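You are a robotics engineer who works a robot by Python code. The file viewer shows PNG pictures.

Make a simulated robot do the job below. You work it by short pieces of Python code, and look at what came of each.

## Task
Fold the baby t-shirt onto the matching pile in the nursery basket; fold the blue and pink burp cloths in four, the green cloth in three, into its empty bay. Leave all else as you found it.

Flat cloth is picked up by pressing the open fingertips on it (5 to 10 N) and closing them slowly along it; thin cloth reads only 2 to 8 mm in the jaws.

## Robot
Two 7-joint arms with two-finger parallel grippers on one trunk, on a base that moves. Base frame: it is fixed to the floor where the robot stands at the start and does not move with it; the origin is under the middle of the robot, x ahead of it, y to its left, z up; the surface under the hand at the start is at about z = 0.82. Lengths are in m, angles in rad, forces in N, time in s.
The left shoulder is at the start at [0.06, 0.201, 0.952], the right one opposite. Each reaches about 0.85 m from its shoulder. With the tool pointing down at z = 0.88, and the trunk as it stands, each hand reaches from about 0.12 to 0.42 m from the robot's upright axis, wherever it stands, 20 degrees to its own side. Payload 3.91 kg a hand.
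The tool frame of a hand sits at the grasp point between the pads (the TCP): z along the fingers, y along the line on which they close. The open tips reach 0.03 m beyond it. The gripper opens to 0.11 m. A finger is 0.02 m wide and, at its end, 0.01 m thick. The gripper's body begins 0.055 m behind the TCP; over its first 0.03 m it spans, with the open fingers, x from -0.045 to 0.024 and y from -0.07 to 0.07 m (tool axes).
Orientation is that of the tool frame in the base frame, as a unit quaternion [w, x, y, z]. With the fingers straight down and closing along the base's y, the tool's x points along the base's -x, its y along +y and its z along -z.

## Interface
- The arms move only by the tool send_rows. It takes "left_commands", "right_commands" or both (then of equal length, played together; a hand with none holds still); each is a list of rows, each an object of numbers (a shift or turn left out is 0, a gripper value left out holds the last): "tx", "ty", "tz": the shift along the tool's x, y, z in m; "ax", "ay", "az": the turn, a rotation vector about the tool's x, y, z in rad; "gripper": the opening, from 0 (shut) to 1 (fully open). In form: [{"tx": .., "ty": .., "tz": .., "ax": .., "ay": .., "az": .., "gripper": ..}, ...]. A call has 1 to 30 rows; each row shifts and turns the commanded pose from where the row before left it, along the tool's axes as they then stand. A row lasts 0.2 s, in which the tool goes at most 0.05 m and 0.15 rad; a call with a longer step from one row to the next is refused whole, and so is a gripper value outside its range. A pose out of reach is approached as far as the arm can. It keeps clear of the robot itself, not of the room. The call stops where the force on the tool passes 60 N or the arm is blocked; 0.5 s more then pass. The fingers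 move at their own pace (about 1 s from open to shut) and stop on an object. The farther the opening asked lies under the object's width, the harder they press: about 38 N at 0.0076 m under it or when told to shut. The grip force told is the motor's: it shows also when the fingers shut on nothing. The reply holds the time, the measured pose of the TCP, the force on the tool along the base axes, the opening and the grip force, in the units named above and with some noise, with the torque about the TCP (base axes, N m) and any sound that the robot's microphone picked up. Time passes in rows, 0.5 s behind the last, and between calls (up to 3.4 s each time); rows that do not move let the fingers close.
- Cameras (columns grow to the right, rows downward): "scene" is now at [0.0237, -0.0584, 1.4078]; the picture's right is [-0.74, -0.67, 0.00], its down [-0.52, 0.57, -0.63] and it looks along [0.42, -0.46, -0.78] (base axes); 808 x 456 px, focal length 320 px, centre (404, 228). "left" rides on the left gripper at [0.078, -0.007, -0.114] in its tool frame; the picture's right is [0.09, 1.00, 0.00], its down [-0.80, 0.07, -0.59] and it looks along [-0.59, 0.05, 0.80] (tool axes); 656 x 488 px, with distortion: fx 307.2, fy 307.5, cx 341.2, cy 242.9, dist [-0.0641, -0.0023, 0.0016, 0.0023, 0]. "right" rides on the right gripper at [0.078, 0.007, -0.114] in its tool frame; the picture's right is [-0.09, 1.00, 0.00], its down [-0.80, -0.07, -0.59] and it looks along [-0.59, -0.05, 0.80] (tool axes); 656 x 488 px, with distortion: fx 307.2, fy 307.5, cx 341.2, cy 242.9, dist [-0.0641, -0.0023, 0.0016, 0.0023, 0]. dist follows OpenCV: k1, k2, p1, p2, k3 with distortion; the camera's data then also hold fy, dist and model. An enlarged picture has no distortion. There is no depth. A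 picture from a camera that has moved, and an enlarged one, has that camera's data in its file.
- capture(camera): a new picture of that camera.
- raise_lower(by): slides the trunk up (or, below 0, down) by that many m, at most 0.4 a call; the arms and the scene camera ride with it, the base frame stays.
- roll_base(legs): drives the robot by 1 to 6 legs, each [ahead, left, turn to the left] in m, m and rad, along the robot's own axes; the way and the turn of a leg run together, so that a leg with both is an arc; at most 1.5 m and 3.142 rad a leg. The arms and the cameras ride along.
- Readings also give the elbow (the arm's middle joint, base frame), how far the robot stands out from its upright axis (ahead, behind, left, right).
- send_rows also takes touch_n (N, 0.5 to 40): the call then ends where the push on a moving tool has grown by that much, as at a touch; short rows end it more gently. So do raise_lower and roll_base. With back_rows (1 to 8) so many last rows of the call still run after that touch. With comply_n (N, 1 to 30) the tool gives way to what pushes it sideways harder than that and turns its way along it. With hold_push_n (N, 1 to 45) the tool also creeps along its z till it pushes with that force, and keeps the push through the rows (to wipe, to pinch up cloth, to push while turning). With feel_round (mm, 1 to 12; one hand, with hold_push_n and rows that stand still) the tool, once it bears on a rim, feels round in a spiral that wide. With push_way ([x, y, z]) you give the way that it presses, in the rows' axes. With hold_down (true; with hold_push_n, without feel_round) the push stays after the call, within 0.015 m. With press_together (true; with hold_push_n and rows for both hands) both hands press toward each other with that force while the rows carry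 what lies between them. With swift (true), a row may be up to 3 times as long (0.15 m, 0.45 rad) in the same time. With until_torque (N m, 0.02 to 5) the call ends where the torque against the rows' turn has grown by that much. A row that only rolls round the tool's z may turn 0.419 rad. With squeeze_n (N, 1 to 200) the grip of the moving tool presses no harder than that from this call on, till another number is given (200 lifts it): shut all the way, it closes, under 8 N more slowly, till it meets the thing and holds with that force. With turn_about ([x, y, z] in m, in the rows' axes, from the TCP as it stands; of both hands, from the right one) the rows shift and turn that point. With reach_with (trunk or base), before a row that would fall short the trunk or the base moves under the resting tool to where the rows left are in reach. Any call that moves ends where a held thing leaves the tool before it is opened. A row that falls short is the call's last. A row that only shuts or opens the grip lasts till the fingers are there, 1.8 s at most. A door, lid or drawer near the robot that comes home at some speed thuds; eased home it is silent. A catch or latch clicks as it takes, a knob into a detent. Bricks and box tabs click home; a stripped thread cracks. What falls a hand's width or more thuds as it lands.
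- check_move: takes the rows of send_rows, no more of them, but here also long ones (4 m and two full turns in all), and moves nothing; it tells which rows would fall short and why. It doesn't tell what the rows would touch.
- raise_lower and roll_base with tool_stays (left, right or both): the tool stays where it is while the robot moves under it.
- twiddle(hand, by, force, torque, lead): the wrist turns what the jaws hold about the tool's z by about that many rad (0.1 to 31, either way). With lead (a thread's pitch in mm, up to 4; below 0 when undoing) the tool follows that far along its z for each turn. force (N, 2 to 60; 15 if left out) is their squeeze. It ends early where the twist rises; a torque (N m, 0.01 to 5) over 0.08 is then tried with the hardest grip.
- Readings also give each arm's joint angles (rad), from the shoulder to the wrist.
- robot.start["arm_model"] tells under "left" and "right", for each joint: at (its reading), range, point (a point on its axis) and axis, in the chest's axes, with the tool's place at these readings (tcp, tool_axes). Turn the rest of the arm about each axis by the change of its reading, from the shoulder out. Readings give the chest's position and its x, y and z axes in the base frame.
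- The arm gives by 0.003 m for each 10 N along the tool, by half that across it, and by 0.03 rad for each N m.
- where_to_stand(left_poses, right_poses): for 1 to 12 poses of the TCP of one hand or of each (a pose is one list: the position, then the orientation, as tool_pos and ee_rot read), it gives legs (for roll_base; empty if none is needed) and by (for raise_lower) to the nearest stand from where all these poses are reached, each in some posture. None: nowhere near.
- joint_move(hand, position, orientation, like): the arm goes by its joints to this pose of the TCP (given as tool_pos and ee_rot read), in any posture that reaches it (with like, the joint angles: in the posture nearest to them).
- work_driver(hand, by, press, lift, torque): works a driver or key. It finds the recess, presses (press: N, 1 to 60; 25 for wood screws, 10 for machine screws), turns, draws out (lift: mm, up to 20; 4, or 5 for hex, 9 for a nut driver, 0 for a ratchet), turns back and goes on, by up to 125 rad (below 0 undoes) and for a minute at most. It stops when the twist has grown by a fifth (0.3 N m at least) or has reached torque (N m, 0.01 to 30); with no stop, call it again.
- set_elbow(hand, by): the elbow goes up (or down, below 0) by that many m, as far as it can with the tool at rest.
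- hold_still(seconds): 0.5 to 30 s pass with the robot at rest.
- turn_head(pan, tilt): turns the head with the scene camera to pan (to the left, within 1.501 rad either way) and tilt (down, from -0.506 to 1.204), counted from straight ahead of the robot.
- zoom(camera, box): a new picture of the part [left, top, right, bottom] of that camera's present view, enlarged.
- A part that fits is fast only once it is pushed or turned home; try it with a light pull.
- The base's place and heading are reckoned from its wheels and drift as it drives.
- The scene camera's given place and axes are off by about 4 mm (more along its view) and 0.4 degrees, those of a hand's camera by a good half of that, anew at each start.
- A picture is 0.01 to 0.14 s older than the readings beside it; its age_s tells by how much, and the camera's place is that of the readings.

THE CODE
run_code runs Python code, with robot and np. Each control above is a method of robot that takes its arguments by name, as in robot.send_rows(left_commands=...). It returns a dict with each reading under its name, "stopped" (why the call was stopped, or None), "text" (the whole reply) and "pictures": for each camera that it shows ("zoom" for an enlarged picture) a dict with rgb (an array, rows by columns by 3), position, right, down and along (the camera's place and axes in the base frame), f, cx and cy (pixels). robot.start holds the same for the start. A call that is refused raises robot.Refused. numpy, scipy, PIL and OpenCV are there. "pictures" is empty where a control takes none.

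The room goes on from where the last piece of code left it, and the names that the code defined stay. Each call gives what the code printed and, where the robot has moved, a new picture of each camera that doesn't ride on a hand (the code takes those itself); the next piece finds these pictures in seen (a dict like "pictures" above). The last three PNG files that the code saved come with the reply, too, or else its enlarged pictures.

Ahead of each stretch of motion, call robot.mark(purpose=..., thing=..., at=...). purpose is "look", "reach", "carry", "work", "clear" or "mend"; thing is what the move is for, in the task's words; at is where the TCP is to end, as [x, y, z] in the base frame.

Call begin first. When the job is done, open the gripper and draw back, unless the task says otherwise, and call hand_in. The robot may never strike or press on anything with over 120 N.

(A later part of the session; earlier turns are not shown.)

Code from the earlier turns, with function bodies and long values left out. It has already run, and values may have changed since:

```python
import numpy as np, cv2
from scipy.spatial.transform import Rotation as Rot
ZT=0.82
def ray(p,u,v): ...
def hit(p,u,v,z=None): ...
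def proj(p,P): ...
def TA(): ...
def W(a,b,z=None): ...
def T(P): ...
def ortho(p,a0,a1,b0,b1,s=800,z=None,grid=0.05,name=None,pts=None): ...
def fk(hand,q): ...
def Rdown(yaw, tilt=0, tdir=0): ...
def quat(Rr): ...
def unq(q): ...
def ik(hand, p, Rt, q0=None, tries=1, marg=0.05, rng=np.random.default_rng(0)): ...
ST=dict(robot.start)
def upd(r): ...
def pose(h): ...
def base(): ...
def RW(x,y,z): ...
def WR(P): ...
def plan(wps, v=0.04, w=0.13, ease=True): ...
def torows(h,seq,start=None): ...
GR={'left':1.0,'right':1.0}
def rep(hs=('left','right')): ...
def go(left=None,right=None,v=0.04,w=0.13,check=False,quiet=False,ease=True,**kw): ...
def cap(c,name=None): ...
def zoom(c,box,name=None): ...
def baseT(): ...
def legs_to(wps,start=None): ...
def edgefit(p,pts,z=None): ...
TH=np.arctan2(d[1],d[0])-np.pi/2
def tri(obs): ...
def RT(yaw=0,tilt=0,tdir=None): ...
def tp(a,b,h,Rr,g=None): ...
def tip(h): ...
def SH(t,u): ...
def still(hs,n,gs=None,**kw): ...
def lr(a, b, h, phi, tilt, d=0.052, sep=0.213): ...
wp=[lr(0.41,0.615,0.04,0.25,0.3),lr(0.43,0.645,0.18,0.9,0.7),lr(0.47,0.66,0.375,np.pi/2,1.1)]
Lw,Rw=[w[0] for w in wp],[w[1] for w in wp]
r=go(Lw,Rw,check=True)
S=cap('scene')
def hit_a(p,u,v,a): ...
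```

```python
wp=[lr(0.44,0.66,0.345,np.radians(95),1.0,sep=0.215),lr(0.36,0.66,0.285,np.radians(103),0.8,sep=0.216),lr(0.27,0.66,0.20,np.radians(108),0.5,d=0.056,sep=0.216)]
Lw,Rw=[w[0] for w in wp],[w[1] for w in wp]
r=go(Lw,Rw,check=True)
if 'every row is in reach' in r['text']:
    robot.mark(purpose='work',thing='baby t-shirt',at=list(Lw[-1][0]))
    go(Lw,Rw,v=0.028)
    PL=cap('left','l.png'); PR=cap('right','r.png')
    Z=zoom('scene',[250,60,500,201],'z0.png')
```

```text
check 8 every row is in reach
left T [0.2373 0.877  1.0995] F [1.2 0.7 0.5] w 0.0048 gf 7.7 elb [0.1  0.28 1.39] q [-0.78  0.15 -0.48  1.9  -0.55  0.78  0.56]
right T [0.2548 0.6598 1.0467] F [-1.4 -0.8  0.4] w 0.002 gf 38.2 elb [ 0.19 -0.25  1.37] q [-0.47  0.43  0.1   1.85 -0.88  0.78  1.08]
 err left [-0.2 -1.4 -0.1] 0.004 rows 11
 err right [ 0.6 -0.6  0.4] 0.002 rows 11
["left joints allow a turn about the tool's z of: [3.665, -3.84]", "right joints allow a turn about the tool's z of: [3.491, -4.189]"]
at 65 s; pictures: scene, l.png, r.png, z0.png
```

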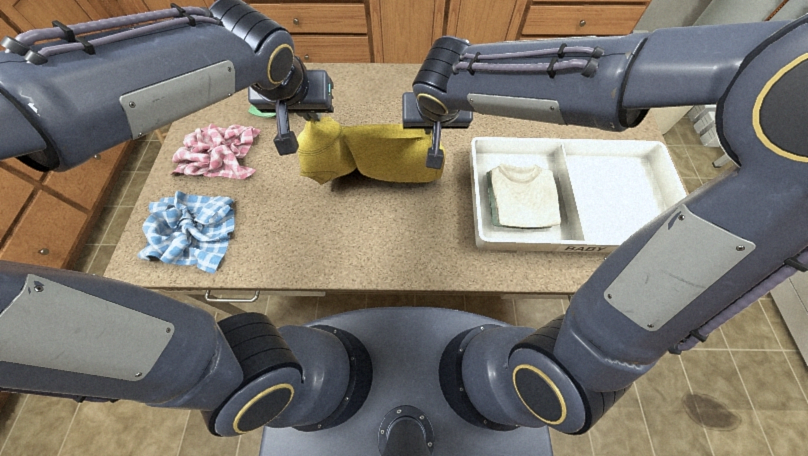

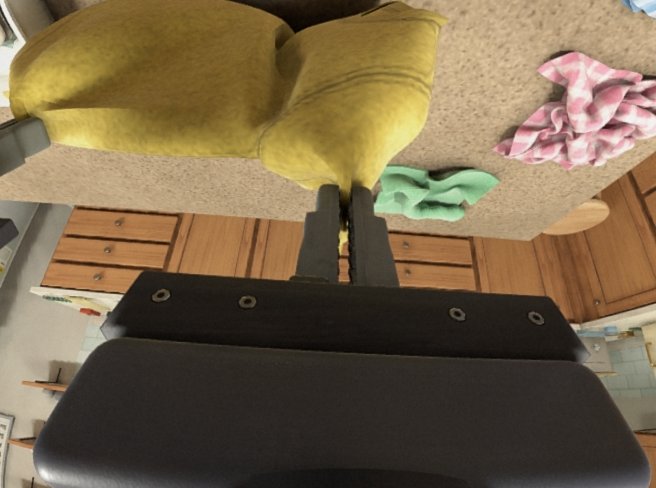

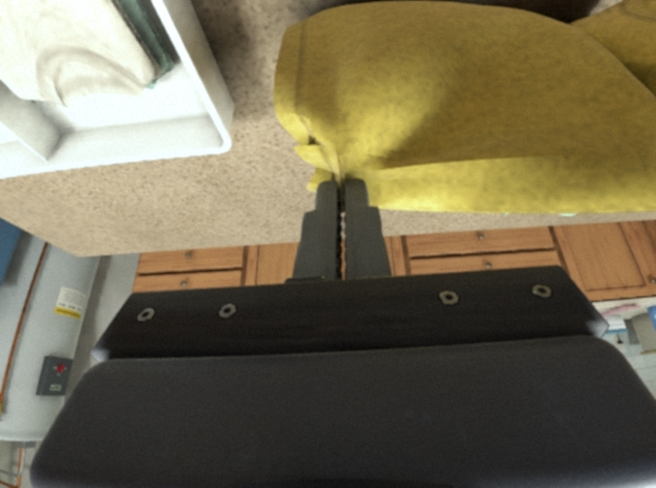

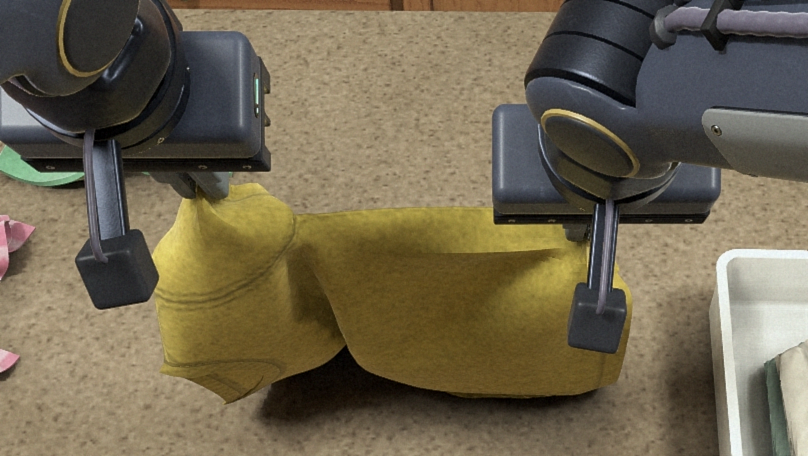

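```python
wp=[lr(0.19,0.66,0.12,np.radians(120),0.2,d=0.058,sep=0.216),lr(0.115,0.66,0.04,np.radians(150),0.0,d=0.06,sep=0.216)]
Lw,Rw=[w[0] for w in wp],[w[1] for w in wp]
r=go(Lw,Rw,check=True)
if 'every row is in reach' in r['text']:
    robot.mark(purpose='work',thing='baby t-shirt',at=list(Lw[-1][0]))
    go(Lw,Rw,v=0.028)
    PL=cap('left','l.png'); PR=cap('right','r.png')
    Z=zoom('scene',[250,110,500,270],'z0.png')
```

```text
check 8 every row is in reach
left T [0.0634 0.8753 0.9202] F [ 1.   1.7 -0.2] w 0.0048 gf 8.3 elb [0.14 0.25 1.39] q [-0.67  0.31 -0.46  2.38 -0.38  0.59  0.55]
right T [0.1146 0.6594 0.8916] F [-1.2 -1.1  0. ] w 0.002 gf 38.1 elb [ 0.25 -0.23  1.34] q [-0.36  0.64  0.16  2.12 -0.67  0.68  1.08]
 err left [0.3 0.6 0.2] 0.007 rows 10
 err right [0.7 0.1 1.6] 0.005 rows 10
["left joints allow a turn about the tool's z of: [3.84, -4.014]", "right joints allow a turn about the tool's z of: [3.491, -4.538]"]
at 68 s; pictures: scene, l.png, r.png, z0.png
```

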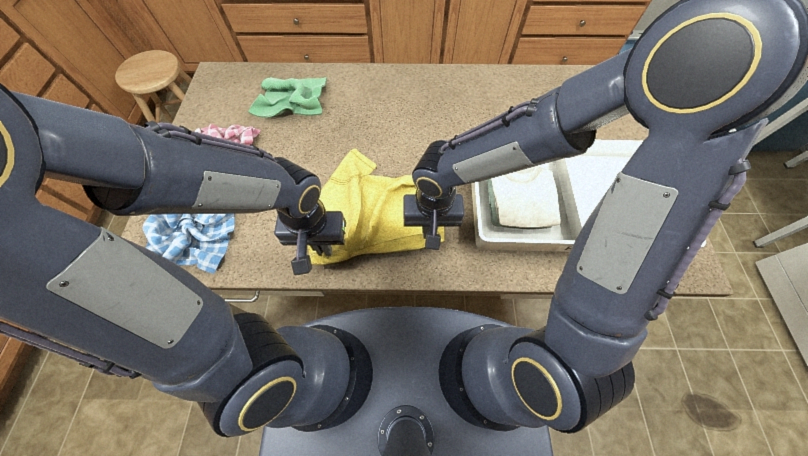

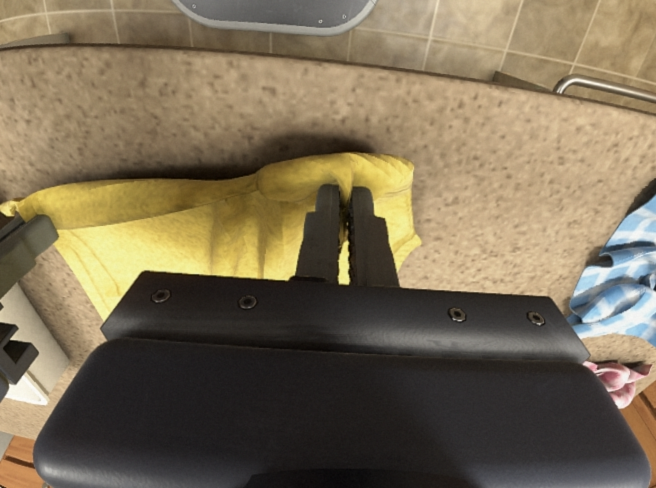

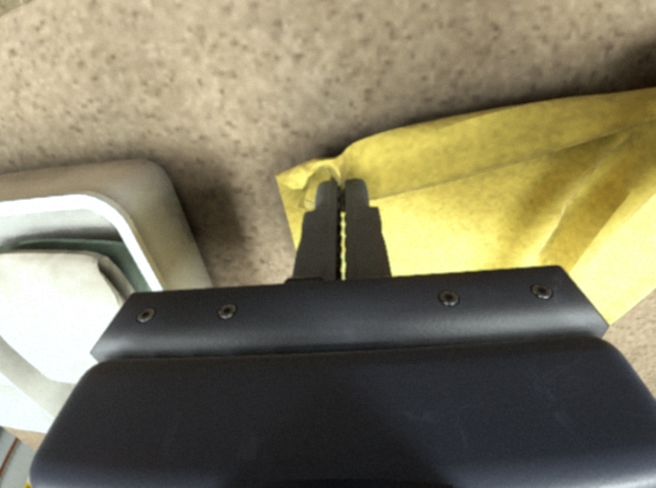

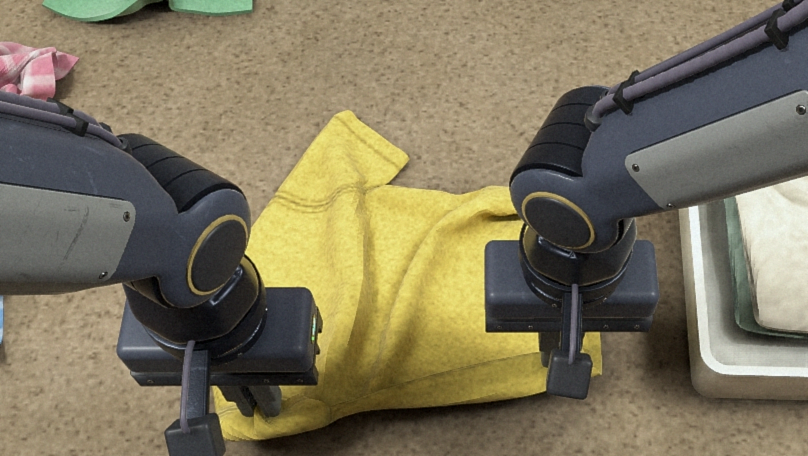

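```python
ortho(Z,0.0,0.48,0.5,1.05,s=1700,z=0.824,name='o.png')
a=ortho(PL,0.0,0.35,0.55,1.05,s=1500,z=0.824,name='l.png'); b=ortho(PR,0.0,0.35,0.5,1.05,s=1500,z=0.824,name='r.png')
```

```text
at 68 s; pictures: o.png, l.png, r.png
```

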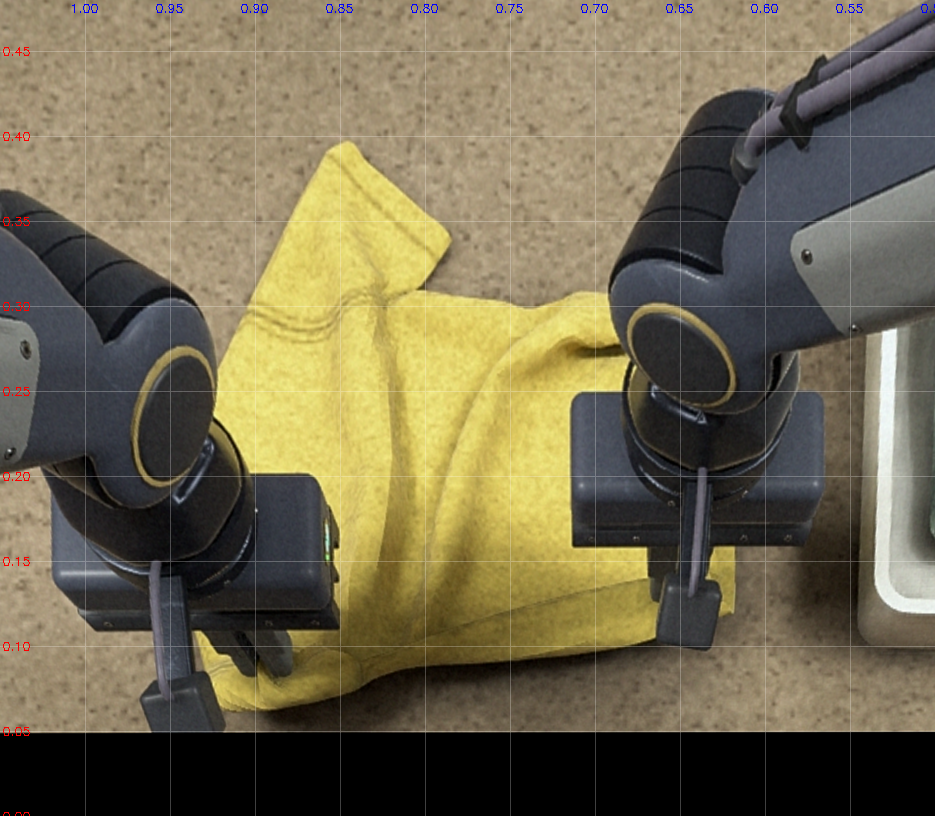

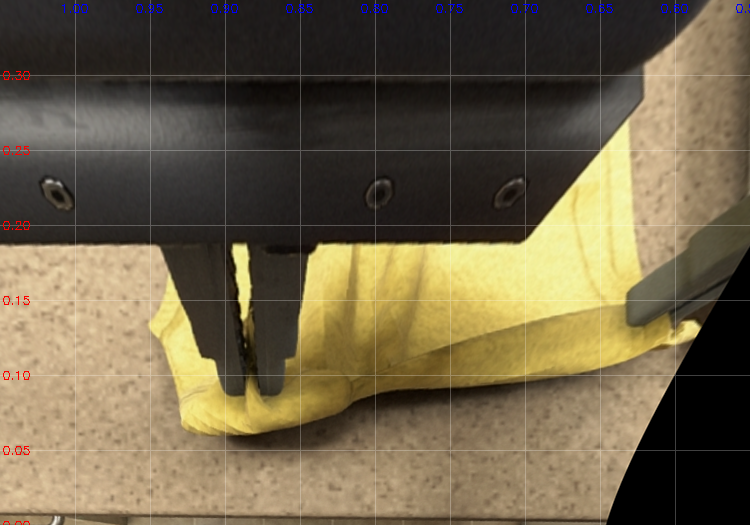

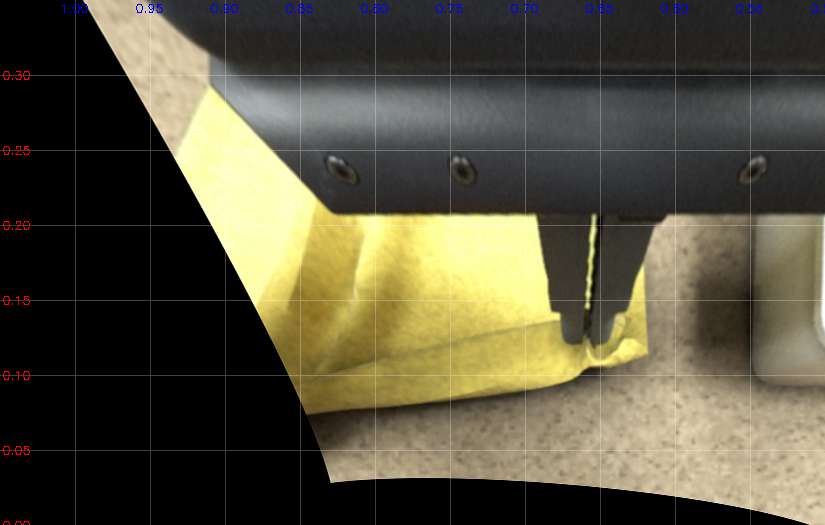

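```python
R0t=RT(0,0); R1=RT(0,0.15)
Lw=[tp(0.12,0.876,0.08,R0t),tp(0.175,0.876,0.052,R1),tp(0.202,0.876,0.014,R1)]
Rw=[tp(0.128,0.659,0.04,R0t),tp(0.145,0.659,0.028,R1),tp(0.157,0.659,0.012,R1)]
robot.mark(purpose='work',thing='baby t-shirt',at=list(Lw[-1][0]))
go(Lw,Rw,v=0.022)
PL=cap('left','l.png'); PR=cap('right','r.png')
Z=zoom('scene',[250,130,500,290],'z0.png')
```

```text
left T [0.1966 0.8758 0.8633] F [0.6 0.5 0.6] w 0.0048 gf 7.9 elb [0.25 0.2  1.34] q [-0.44  0.67 -0.4   2.06 -0.32  0.36  0.4 ]
right T [0.1529 0.6587 0.8616] F [-0.6 -0.4  0.5] w 0.002 gf 38.2 elb [ 0.26 -0.19  1.33] q [-0.47  0.74 -0.02  2.1  -0.89  0.49  1.27]
 err left [ 0.7 -0.6 -0.4] 0.008 rows 9
 err right [-0.   0.5 -0.1] 0.009 rows 9
["left joints allow a turn about the tool's z of: [4.189, -3.84]", "right joints allow a turn about the tool's z of: [3.491, -4.538]"]
at 70 s; pictures: scene, l.png, r.png, z0.png
```

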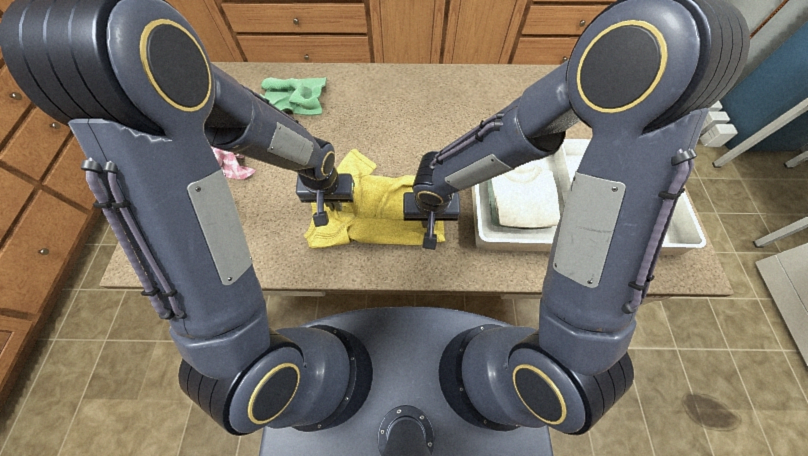

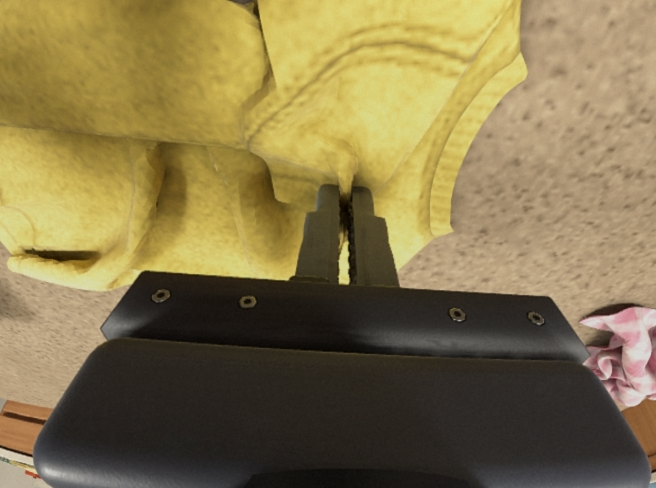

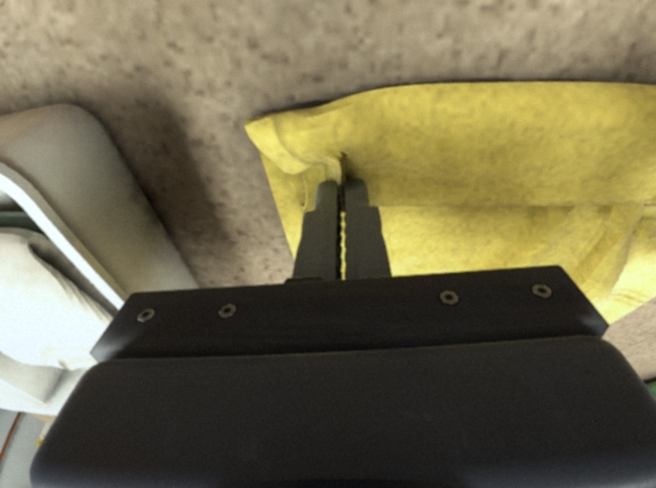

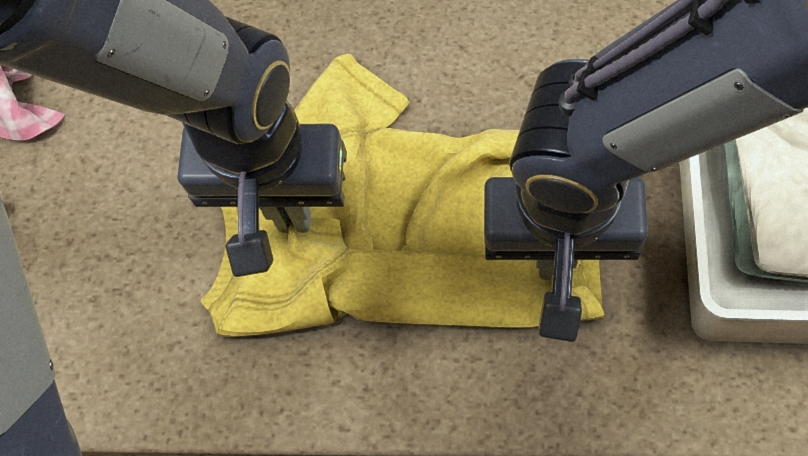

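```python
robot.mark(purpose='clear',thing='baby t-shirt',at=list(W(0.2,0.876,0.9)))
still(['left','right'],3,gs=[0.12,0.25,0.3])
robot.mark(purpose='reach',thing='baby t-shirt',at=list(W(0.36,0.88,0.97)))
Lw=[tp(0.21,0.877,0.05,R1,0.33),tp(0.36,0.885,0.12,RT(0,0.0))]
Rw=[tp(0.165,0.659,0.05,R1,0.33),tp(0.33,0.64,0.12,RT(0,0.0))]
go(Lw,Rw,v=[0.022,0.04])
PL=cap('left','l.png'); PR=cap('right','r.png')
Z=zoom('scene',[280,135,490,265])
ortho(Z,0.05,0.43,0.56,1.0,s=2000,z=0.824,name='o.png');
```

```text
left T [0.36   0.8845 0.9687] F [0.2 0.3 0. ] w 0.0357 gf 0.0 elb [0.31 0.21 1.3 ] q [-0.27  0.84 -0.27  1.18 -0.16  1.18  0.15]
right T [0.3299 0.6395 0.9708] F [-0.1  0.1  0.2] w 0.036 gf 0.1 elb [ 0.31 -0.24  1.29] q [-0.19  0.85  0.22  1.26 -0.53  1.21  0.57]
 err left [ 0.4  0.3 -1.3] 0.004 rows 9
 err right [0.5 0.2 0.8] 0.005 rows 9
["left joints allow a turn about the tool's z of: [3.491, -3.316]", "right joints allow a turn about the tool's z of: [3.316, -3.84]"]
at 79 s; pictures: scene, l.png, r.png, o.png
```

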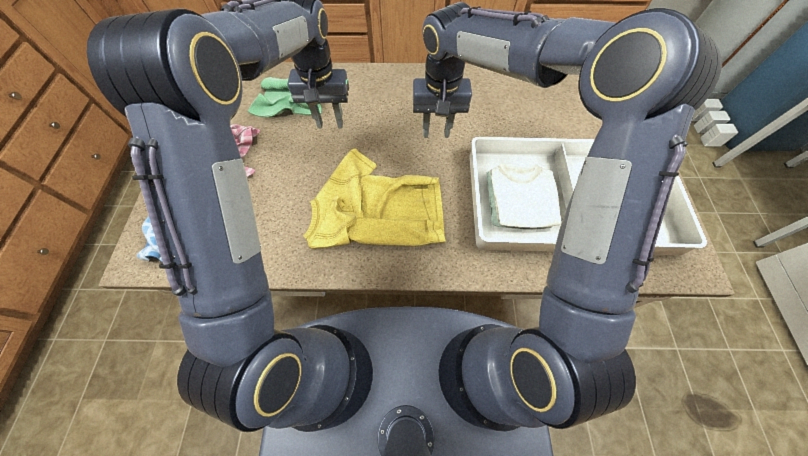

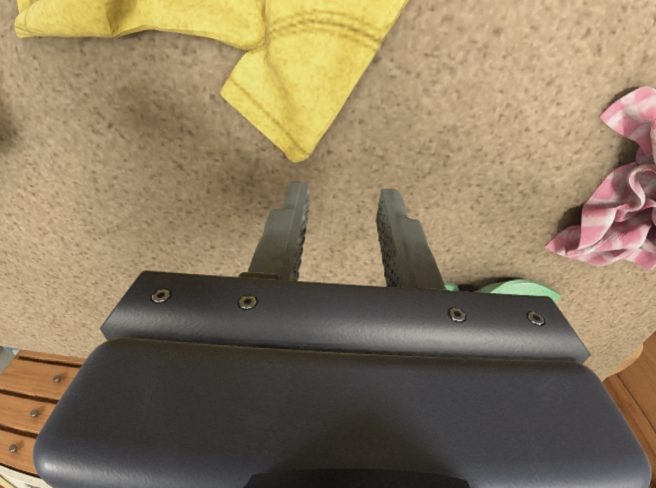

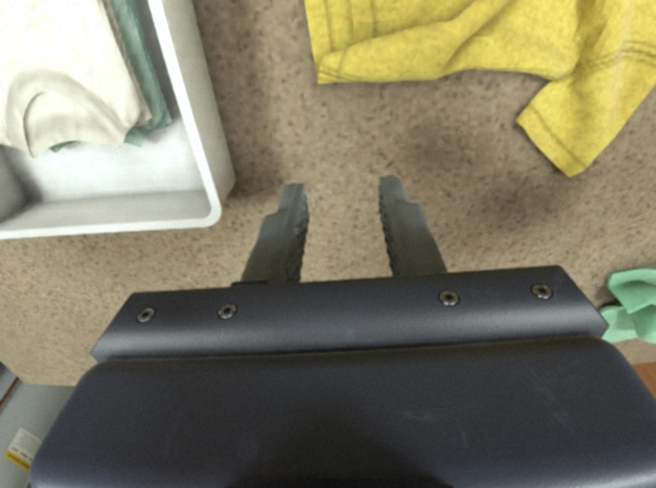

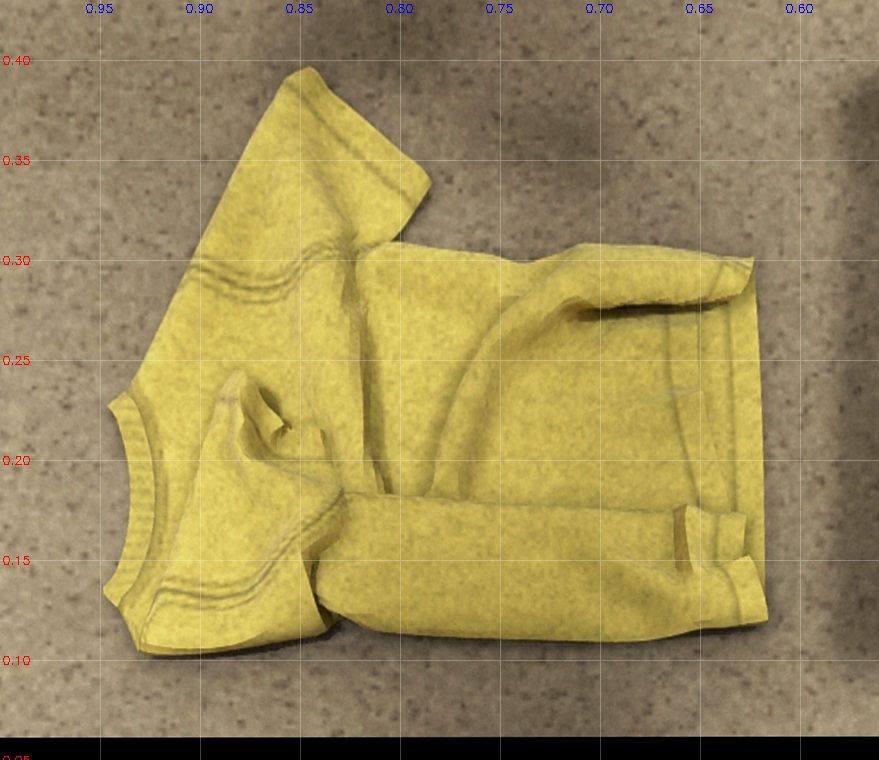

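```python
print('tip',T(hit(PL,297,162,0.824)).round(4),T(hit(PR,572,177,0.824)).round(4),'scene (0.396,0.846)')
print('hem',T(hit(PL,16,37,0.828)).round(4),T(hit(PR,318,84,0.828)).round(4),'scene (0.301,0.623)')
def pinch(hs,n=7,gs=None,F=7):
    g0=max(GR[h] for h in hs)
    gs=[g0]*3+list(np.linspace(g0,0,6)[1:])+[0,0]
    r=still(hs,len(gs),gs=gs,hold_push_n=F)
    if r['stopped']: print('STOP',r['stopped'])
    for h in hs: print(h,'tip',tip(h).round(4),'w',ST[h+'_grip_width'],'gf',ST[h+'_grasp_force'],'F',ST[h+'_ft_force'])
    return r
Rl=RT(-0.5,-0.1); Rr_=RT(0,-0.15)
Lw=[tp(0.351,0.834,0.04,Rl,0.28),tp(0.350,0.832,0.008,Rl,0.28)]
Rw=[tp(0.286,0.655,0.045,Rr_,0.28),tp(0.284,0.655,0.012,Rr_,0.28)]
r=go(Lw,Rw,check=True)
```

```text
tip [0.3868 0.8489 0.824 ] [0.3847 0.8542 0.824 ] scene (0.396,0.846)
hem [0.2938 0.627  0.828 ] [0.2893 0.6259 0.828 ] scene (0.301,0.623)
check 6 every row is in reach
at 79 s; pictures: scene
```

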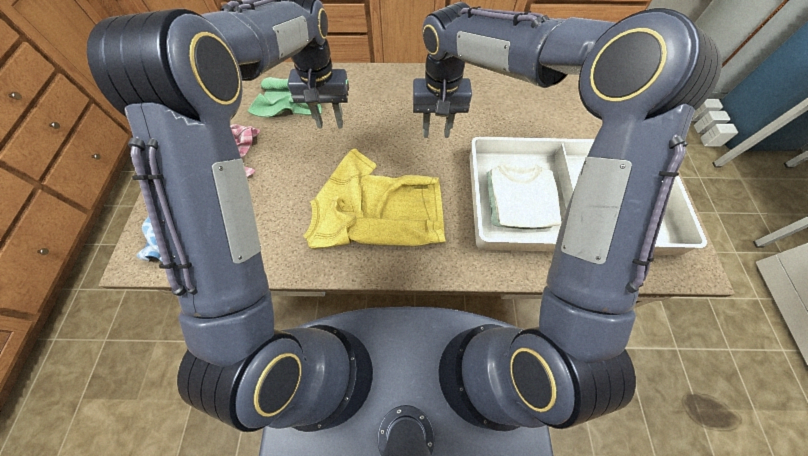

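```python
def fix(p):
    p=dict(p); M=np.array([p['right'],p['down'],p['along']]).T
    M2=M@Rot.from_rotvec([-0.007,-0.003,0]).as_matrix()
    p['right'],p['down'],p['along']=M2.T; return p
uv=proj(Z,W(0.396,0.846,0.824)); print(T(hit(fix(Z),*uv,0.824)).round(4))
uv=proj(Z,W(0.301,0.623,0.824)); print(T(hit(fix(Z),*uv,0.824)).round(4))
def szoom(a0,a1,b0,b1,z=None,name=None):
    S=fix(cap('scene')); z=ZT if z is None else z
    uv=proj(S,np.array([W(a,b,z) for a in (a0,a1) for b in (b0,b1)])); lo,hi=uv.min(0),uv.max(0); c=(lo+hi)/2
    wd=max(hi[0]-lo[0],(hi[1]-lo[1])*808/456,135); wd=min(wd,808); ht=wd*456/808
    c=np.clip(c,[wd/2,ht/2],[808-wd/2,456-ht/2])
    return fix(zoom('scene',[c[0]-wd/2,c[1]-ht/2,c[0]+wd/2,c[1]+ht/2],name))
def top(a0,a1,b0,b1,z=0.824,name='o.png',raw=None,pts=None):
    global Z
    Z=szoom(a0,a1,b0,b1,z,raw); s=min(2400,int(900/max(a1-a0,(b1-b0)*0.8)))
    return ortho(Z,a0,a1,b0,b1,s=s,z=z,name=name,pts=pts)
Lw=[tp(0.351,0.833,0.04,Rl,0.28),tp(0.349,0.831,0.008,Rl,0.28)]
Rw=[tp(0.283,0.657,0.045,Rr_,0.28),tp(0.281,0.657,0.012,Rr_,0.28)]
robot.mark(purpose='reach',thing='baby t-shirt',at=list(Lw[-1][0]))
go(Lw,Rw,v=[0.035,0.015],quiet=True)
robot.mark(purpose='work',thing='baby t-shirt',at=list(Lw[-1][0]))
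pinch(['left','right'],F=6)
PL=cap('left','l.png'); PR=cap('right','r.png')
```

```text
[0.3879 0.848  0.824 ]
[0.2937 0.626  0.824 ]
left tip [0.3495 0.831  0.0032] w 0.0031 gf 37.6 F [0.8, -0.9, 6.0]
right tip [0.2806 0.6579 0.0037] w 0.0062 gf 4.7 F [-0.6, -1.1, 6.2]
at 90 s; pictures: scene, l.png, r.png
```

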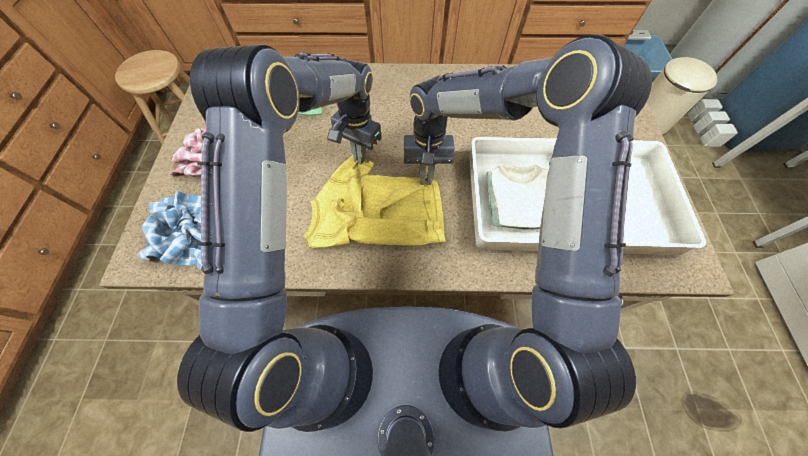

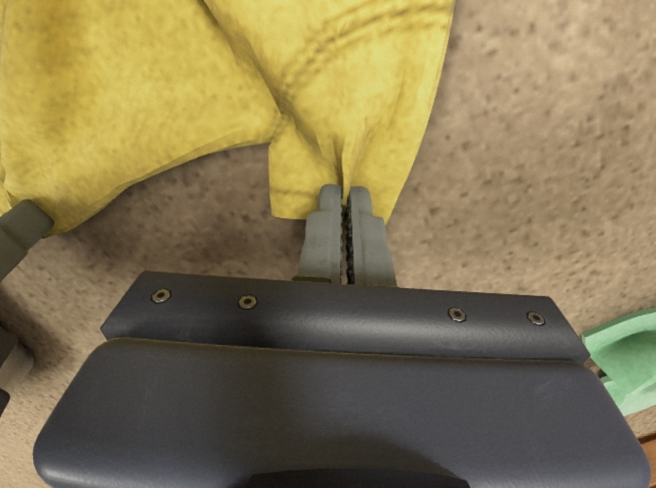

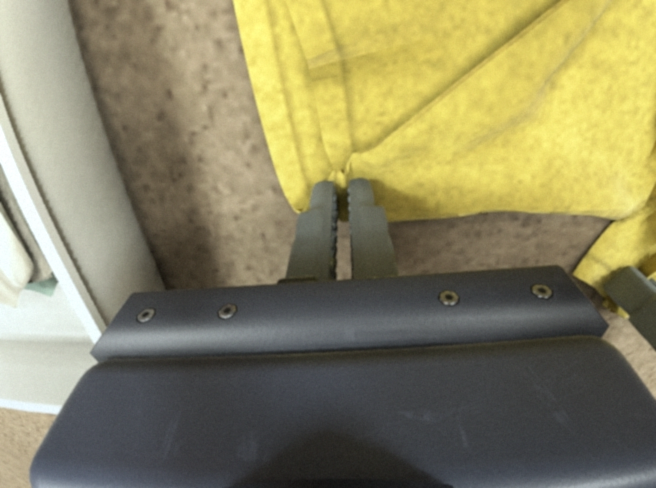

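```python
def rb(Rr,t,tdir=0): # lean the tips toward table heading tdir by t
    d=TH+tdir; return Rot.from_rotvec(np.array([np.sin(d),-np.cos(d),0])*t)*Rr
Lw=[tp(0.325,0.835,0.052,rb(Rl,0.1)),tp(0.252,0.84,0.085,rb(Rl,0.3)),tp(0.19,0.842,0.058,rb(Rl,0.5)),tp(0.157,0.842,0.022,rb(Rl,0.6))]
Rw=[tp(0.273,0.656,0.023,rb(Rr_,0.1)),tp(0.248,0.654,0.036,rb(Rr_,0.3)),tp(0.226,0.653,0.028,rb(Rr_,0.5)),tp(0.211,0.653,0.017,rb(Rr_,0.65))]
r=go(Lw,Rw,check=True)
if 'every row is in reach' in r['text']:
    robot.mark(purpose='work',thing='baby t-shirt',at=list(Lw[-1][0]))
    go(Lw,Rw,v=0.024)
    PL=cap('left','l.png'); PR=cap('right','r.png')
    top(0.05,0.35,0.56,1.0,z=0.828);
```

```text
check 8 every row is in reach
left T [0.142  0.8403 0.8671] F [0.4 0.4 1.2] w 0.0031 gf 37.7 elb [0.21 0.11 1.35] q [-0.89  0.76 -0.61  2.44  0.53 -0.31 -0.62]
right T [0.1957 0.6521 0.8611] F [-0.9 -0.2  0.9] w 0.002 gf 37.9 elb [0.17 0.01 1.3 ] q [-1.21  1.1  -0.92  2.19 -1.08 -0.24  1.75]
 err left [ 0.4 -0.1 -1. ] 0.007 rows 13
 err right [ 1.3 -0.2 -2.2] 0.005 rows 13
["left joints allow a turn about the tool's z of: [0.0, -5.061]", "right joints allow a turn about the tool's z of: [4.014, 0.0]"]
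at 96 s; pictures: scene, l.png, r.png, o.png
```

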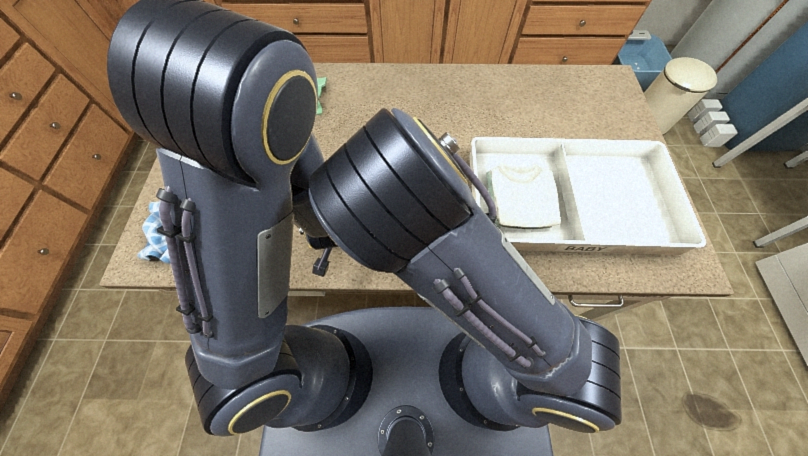

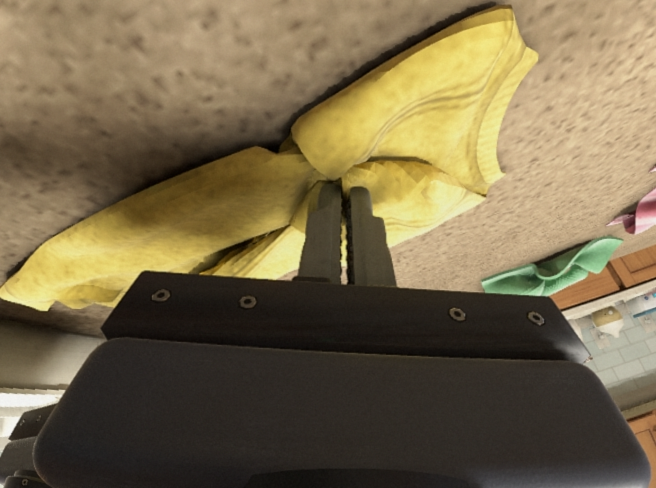

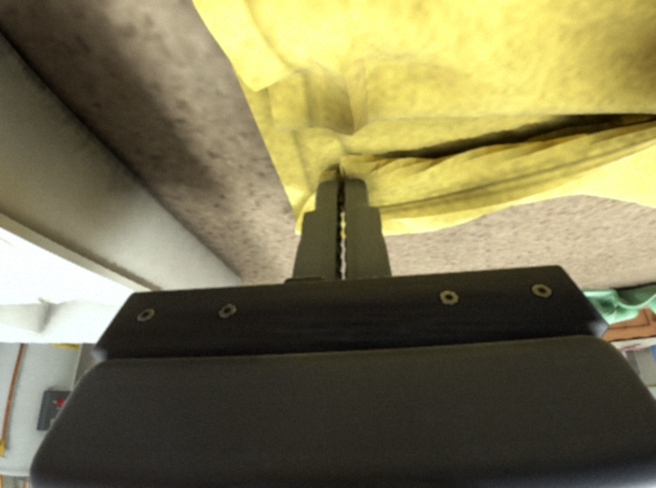

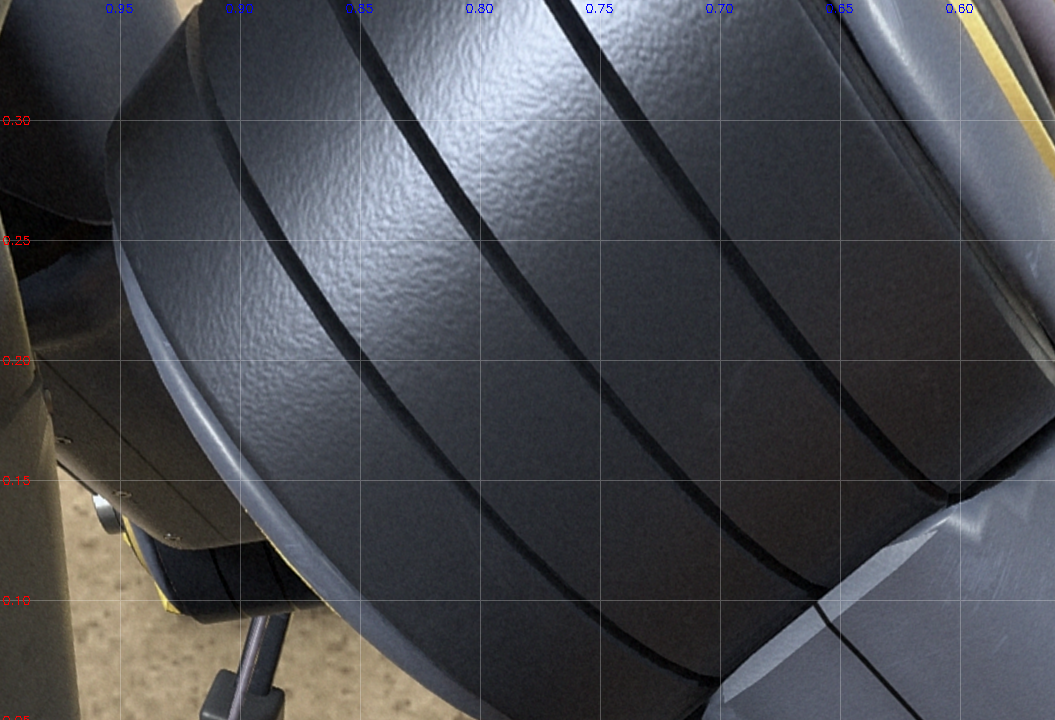

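```python
robot.mark(purpose='clear',thing='baby t-shirt',at=list(W(0.16,0.85,0.92)))
still(['left','right'],2,gs=[0.15,0.25])
Lw=[tp(0.152,0.845,0.06,rb(Rl,0.4),0.28),tp(0.20,0.93,0.12,RT(-0.2,-0.05)),tp(0.22,0.99,0.13,RT(0,-0.1))]
Rw=[tp(0.208,0.653,0.055,rb(Rr_,0.45),0.28),tp(0.21,0.62,0.12,RT(0,0.0)),tp(0.21,0.585,0.14,RT(0,-0.1))]
r=go(Lw,Rw,check=True)
if 'every row is in reach' in r['text']:
    go(Lw,Rw,v=[0.02,0.035,0.035])
    PL=cap('left','l.png'); PR=cap('right','r.png')
    top(0.05,0.33,0.56,1.0,z=0.828);
```

```text
check 8 every row is in reach
left T [0.2232 0.9897 0.9804] F [-0.1  0.5  0.2] w 0.03 gf 0.0 elb [0.24 0.13 1.34] q [-0.74  0.8  -1.26  1.68  0.43  1.14 -0.55]
right T [0.2128 0.5842 0.9894] F [ 0.1  0.  -0.1] w 0.03 gf 0.1 elb [ 0.23 -0.28  1.34] q [-0.15  0.53  0.18  1.71 -0.43  1.15  0.56]
 err left [0.1 0.3 0.5] 0.004 rows 9
 err right [ 0.7  0.3 -0.5] 0.005 rows 9
["left joints allow a turn about the tool's z of: [2.967, -4.014]", "right joints allow a turn about the tool's z of: [3.665, -4.014]"]
at 99 s; pictures: scene, l.png, r.png, o.png
```

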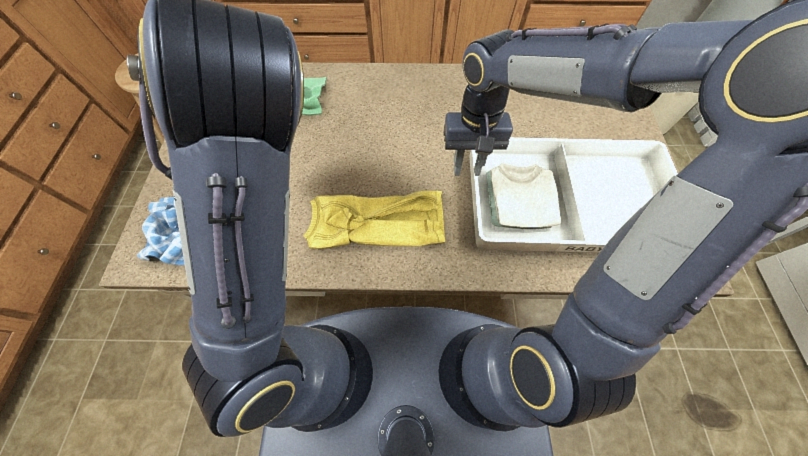

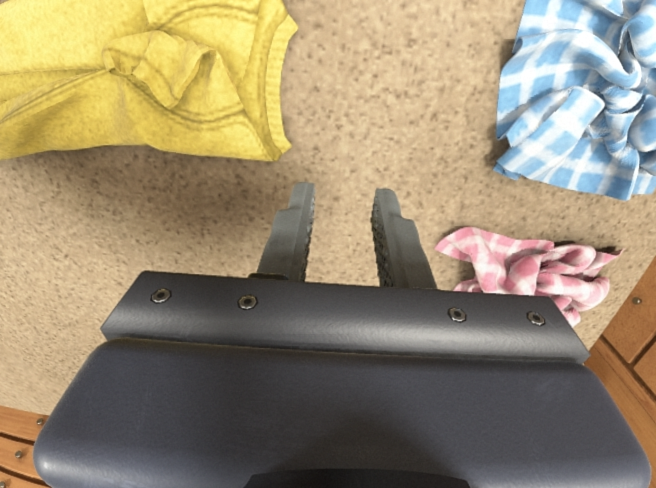

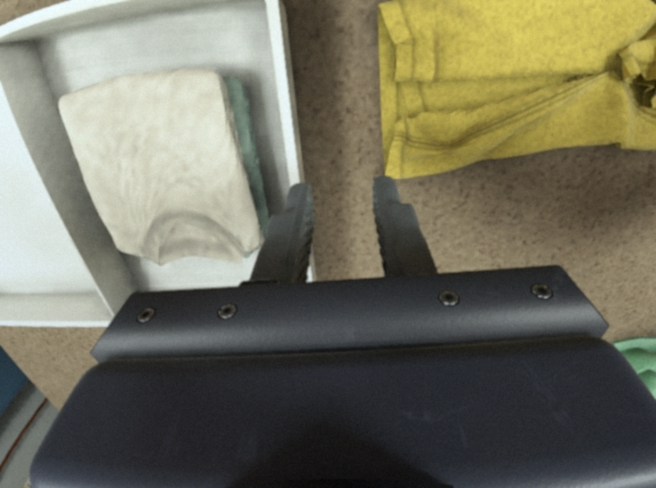

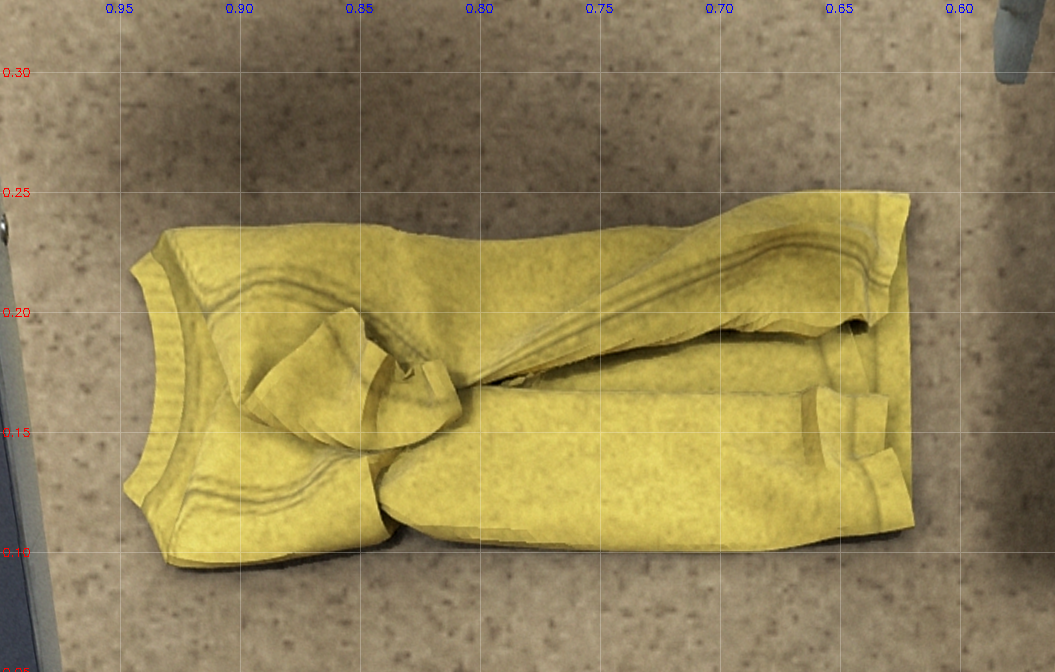

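```python
print('hem corners',T(hit(PR,386,177,0.826)).round(4),T(hit(PR,380,5,0.826)).round(4))
Rl=RT(-np.pi/2,0); Rr_=RT(0,0)
Lw=[tp(0.175,0.925,0.07,RT(-1.2,0),0.6),tp(0.165,0.91,0.018,Rl,0.62)]
Rw=[tp(0.182,0.632,0.06,Rr_,0.4),tp(0.179,0.639,0.009,Rr_,0.4)]
r=go(Lw,Rw,check=True)
if 'every row is in reach' in r['text']:
    robot.mark(purpose='reach',thing='baby t-shirt',at=list(Rw[-1][0]))
    go(Lw,Rw,v=[0.035,0.02])
    PL=cap('left','l.png'); PR=cap('right','r.png')
```

```text
hem corners [0.2463 0.6238 0.826 ] [0.1085 0.6217 0.826 ]
check 14 every row is in reach
left T [0.1652 0.9093 0.8677] F [0.1 0.6 0.5] w 0.067 gf 0.0 elb [0.24 0.17 1.35] q [-0.6   0.7  -0.72  2.08  0.18  0.51 -1.71]
right T [0.1788 0.6393 0.8591] F [-0.1 -0.1  0.1] w 0.0439 gf 0.0 elb [ 0.29 -0.22  1.31] q [-0.29  0.77  0.06  1.94 -0.63  0.66  0.89]
 err left [ 0.4  0.6 -0.3] 0.004 rows 14
 err right [-0.1 -0.4  0.1] 0.006 rows 14
["left joints allow a turn about the tool's z of: [2.269, -5.585]", "right joints allow a turn about the tool's z of: [3.491, -4.363]"]
at 103 s; pictures: scene, l.png, r.png
```

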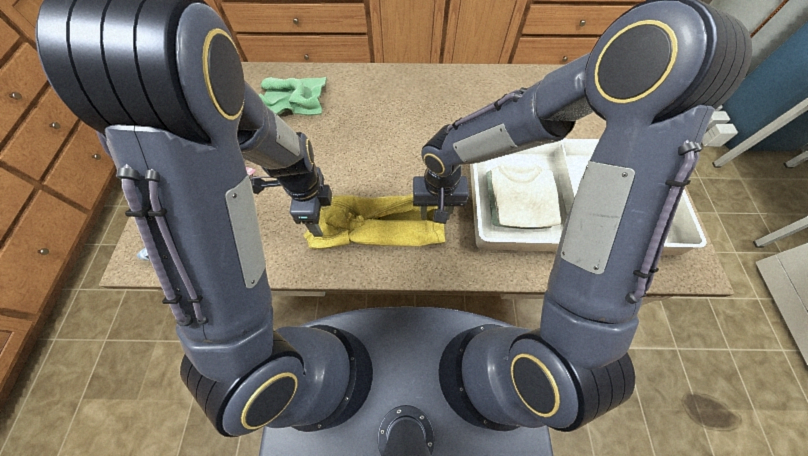

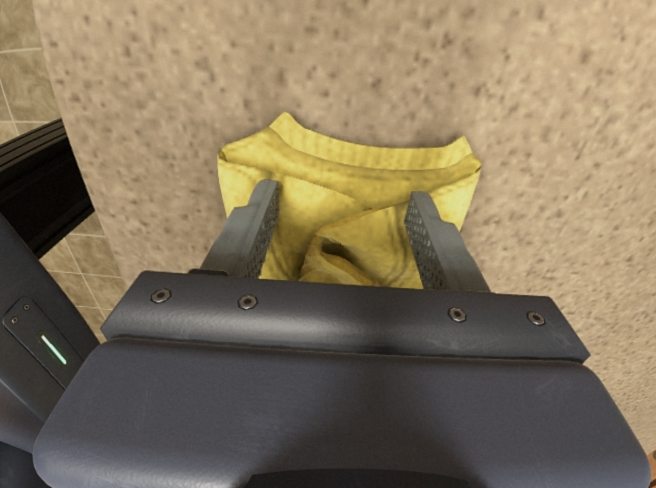

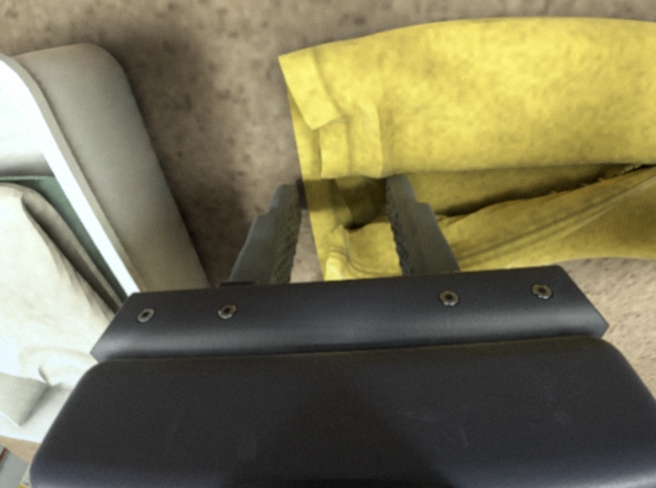

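```python
robot.mark(purpose='work',thing='baby t-shirt',at=list(pose('right')[0]))
gs=[0.4]*5+[0.32,0.24,0.16,0.08,0,0,0]
r=upd(robot.send_rows(left_commands=[{'tx':0.0} for g in gs],right_commands=[{'gripper':g} for g in gs],hold_push_n=6)); GR['right']=0
print(r['stopped']); rep(); print(tip('left'),tip('right'))
PL=cap('left','l.png'); PR=cap('right','r.png')
```

```text
None
left T [0.1653 0.91   0.8544] F [1.  0.2 6.6] w 0.067 gf 0.1 elb [0.25 0.17 1.34] q [-0.56  0.73 -0.68  2.07  0.19  0.47 -1.73]
right T [0.1789 0.6404 0.8529] F [-1.6 -1.1  3.7] w 0.0031 gf 30.0 elb [ 0.29 -0.22  1.31] q [-0.3   0.79  0.05  1.94 -0.64  0.64  0.9 ]
[0.16547275 0.90997568 0.0044003 ] [0.17885841 0.64058363 0.0029003 ]
at 107 s; pictures: scene, l.png, r.png
```

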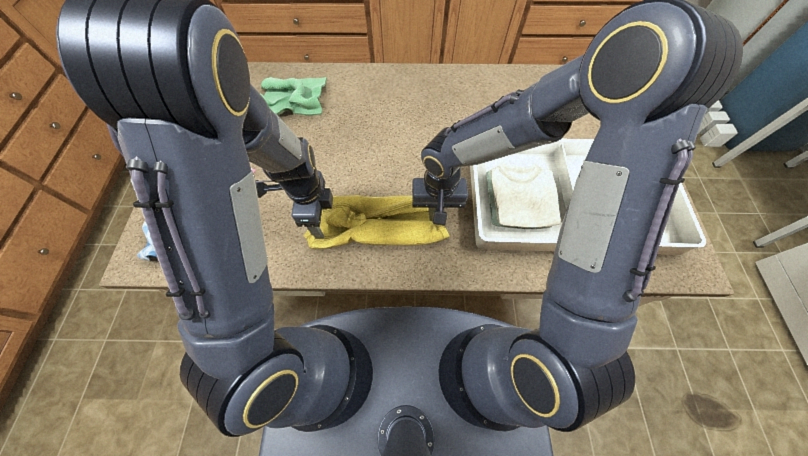

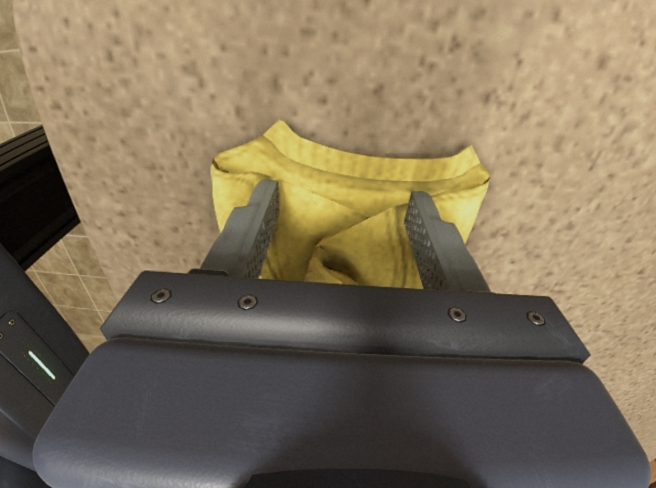

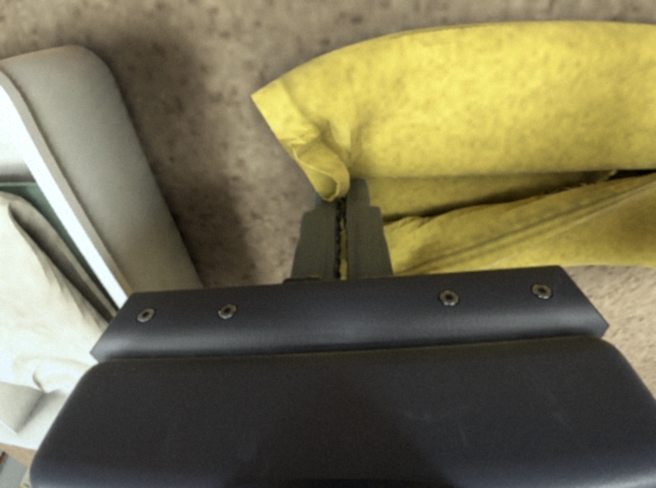

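```python
go(right=[tp(0.179,0.640,0.012,Rr_)],v=0.01,quiet=True)
print(ST['right_ft_force'],ST['left_ft_force'])
go(right=[tp(0.177,0.622,0.02,Rr_)],v=0.005,touch_n=2.0)
print(ST['left_ft_force'])
PR=cap('right','r.png')
top(0.05,0.33,0.56,1.0,z=0.828);
```

```text
[-0.5, -0.5, 0.1] [0.7, 0.1, 5.8]
right T [0.1772 0.6229 0.8697] F [-1.2 -1.  -0.1] w 0.0031 gf 30.5 elb [ 0.28 -0.24  1.32] q [-0.27  0.72  0.06  1.96 -0.63  0.68  0.85]
 err right [-0.9 -0.4 -0.3] 0.01 rows 5
["right joints allow a turn about the tool's z of: [3.491, -4.189]"]
[0.7, 0.4, 5.8]
at 109 s; pictures: scene, r.png, o.png
```

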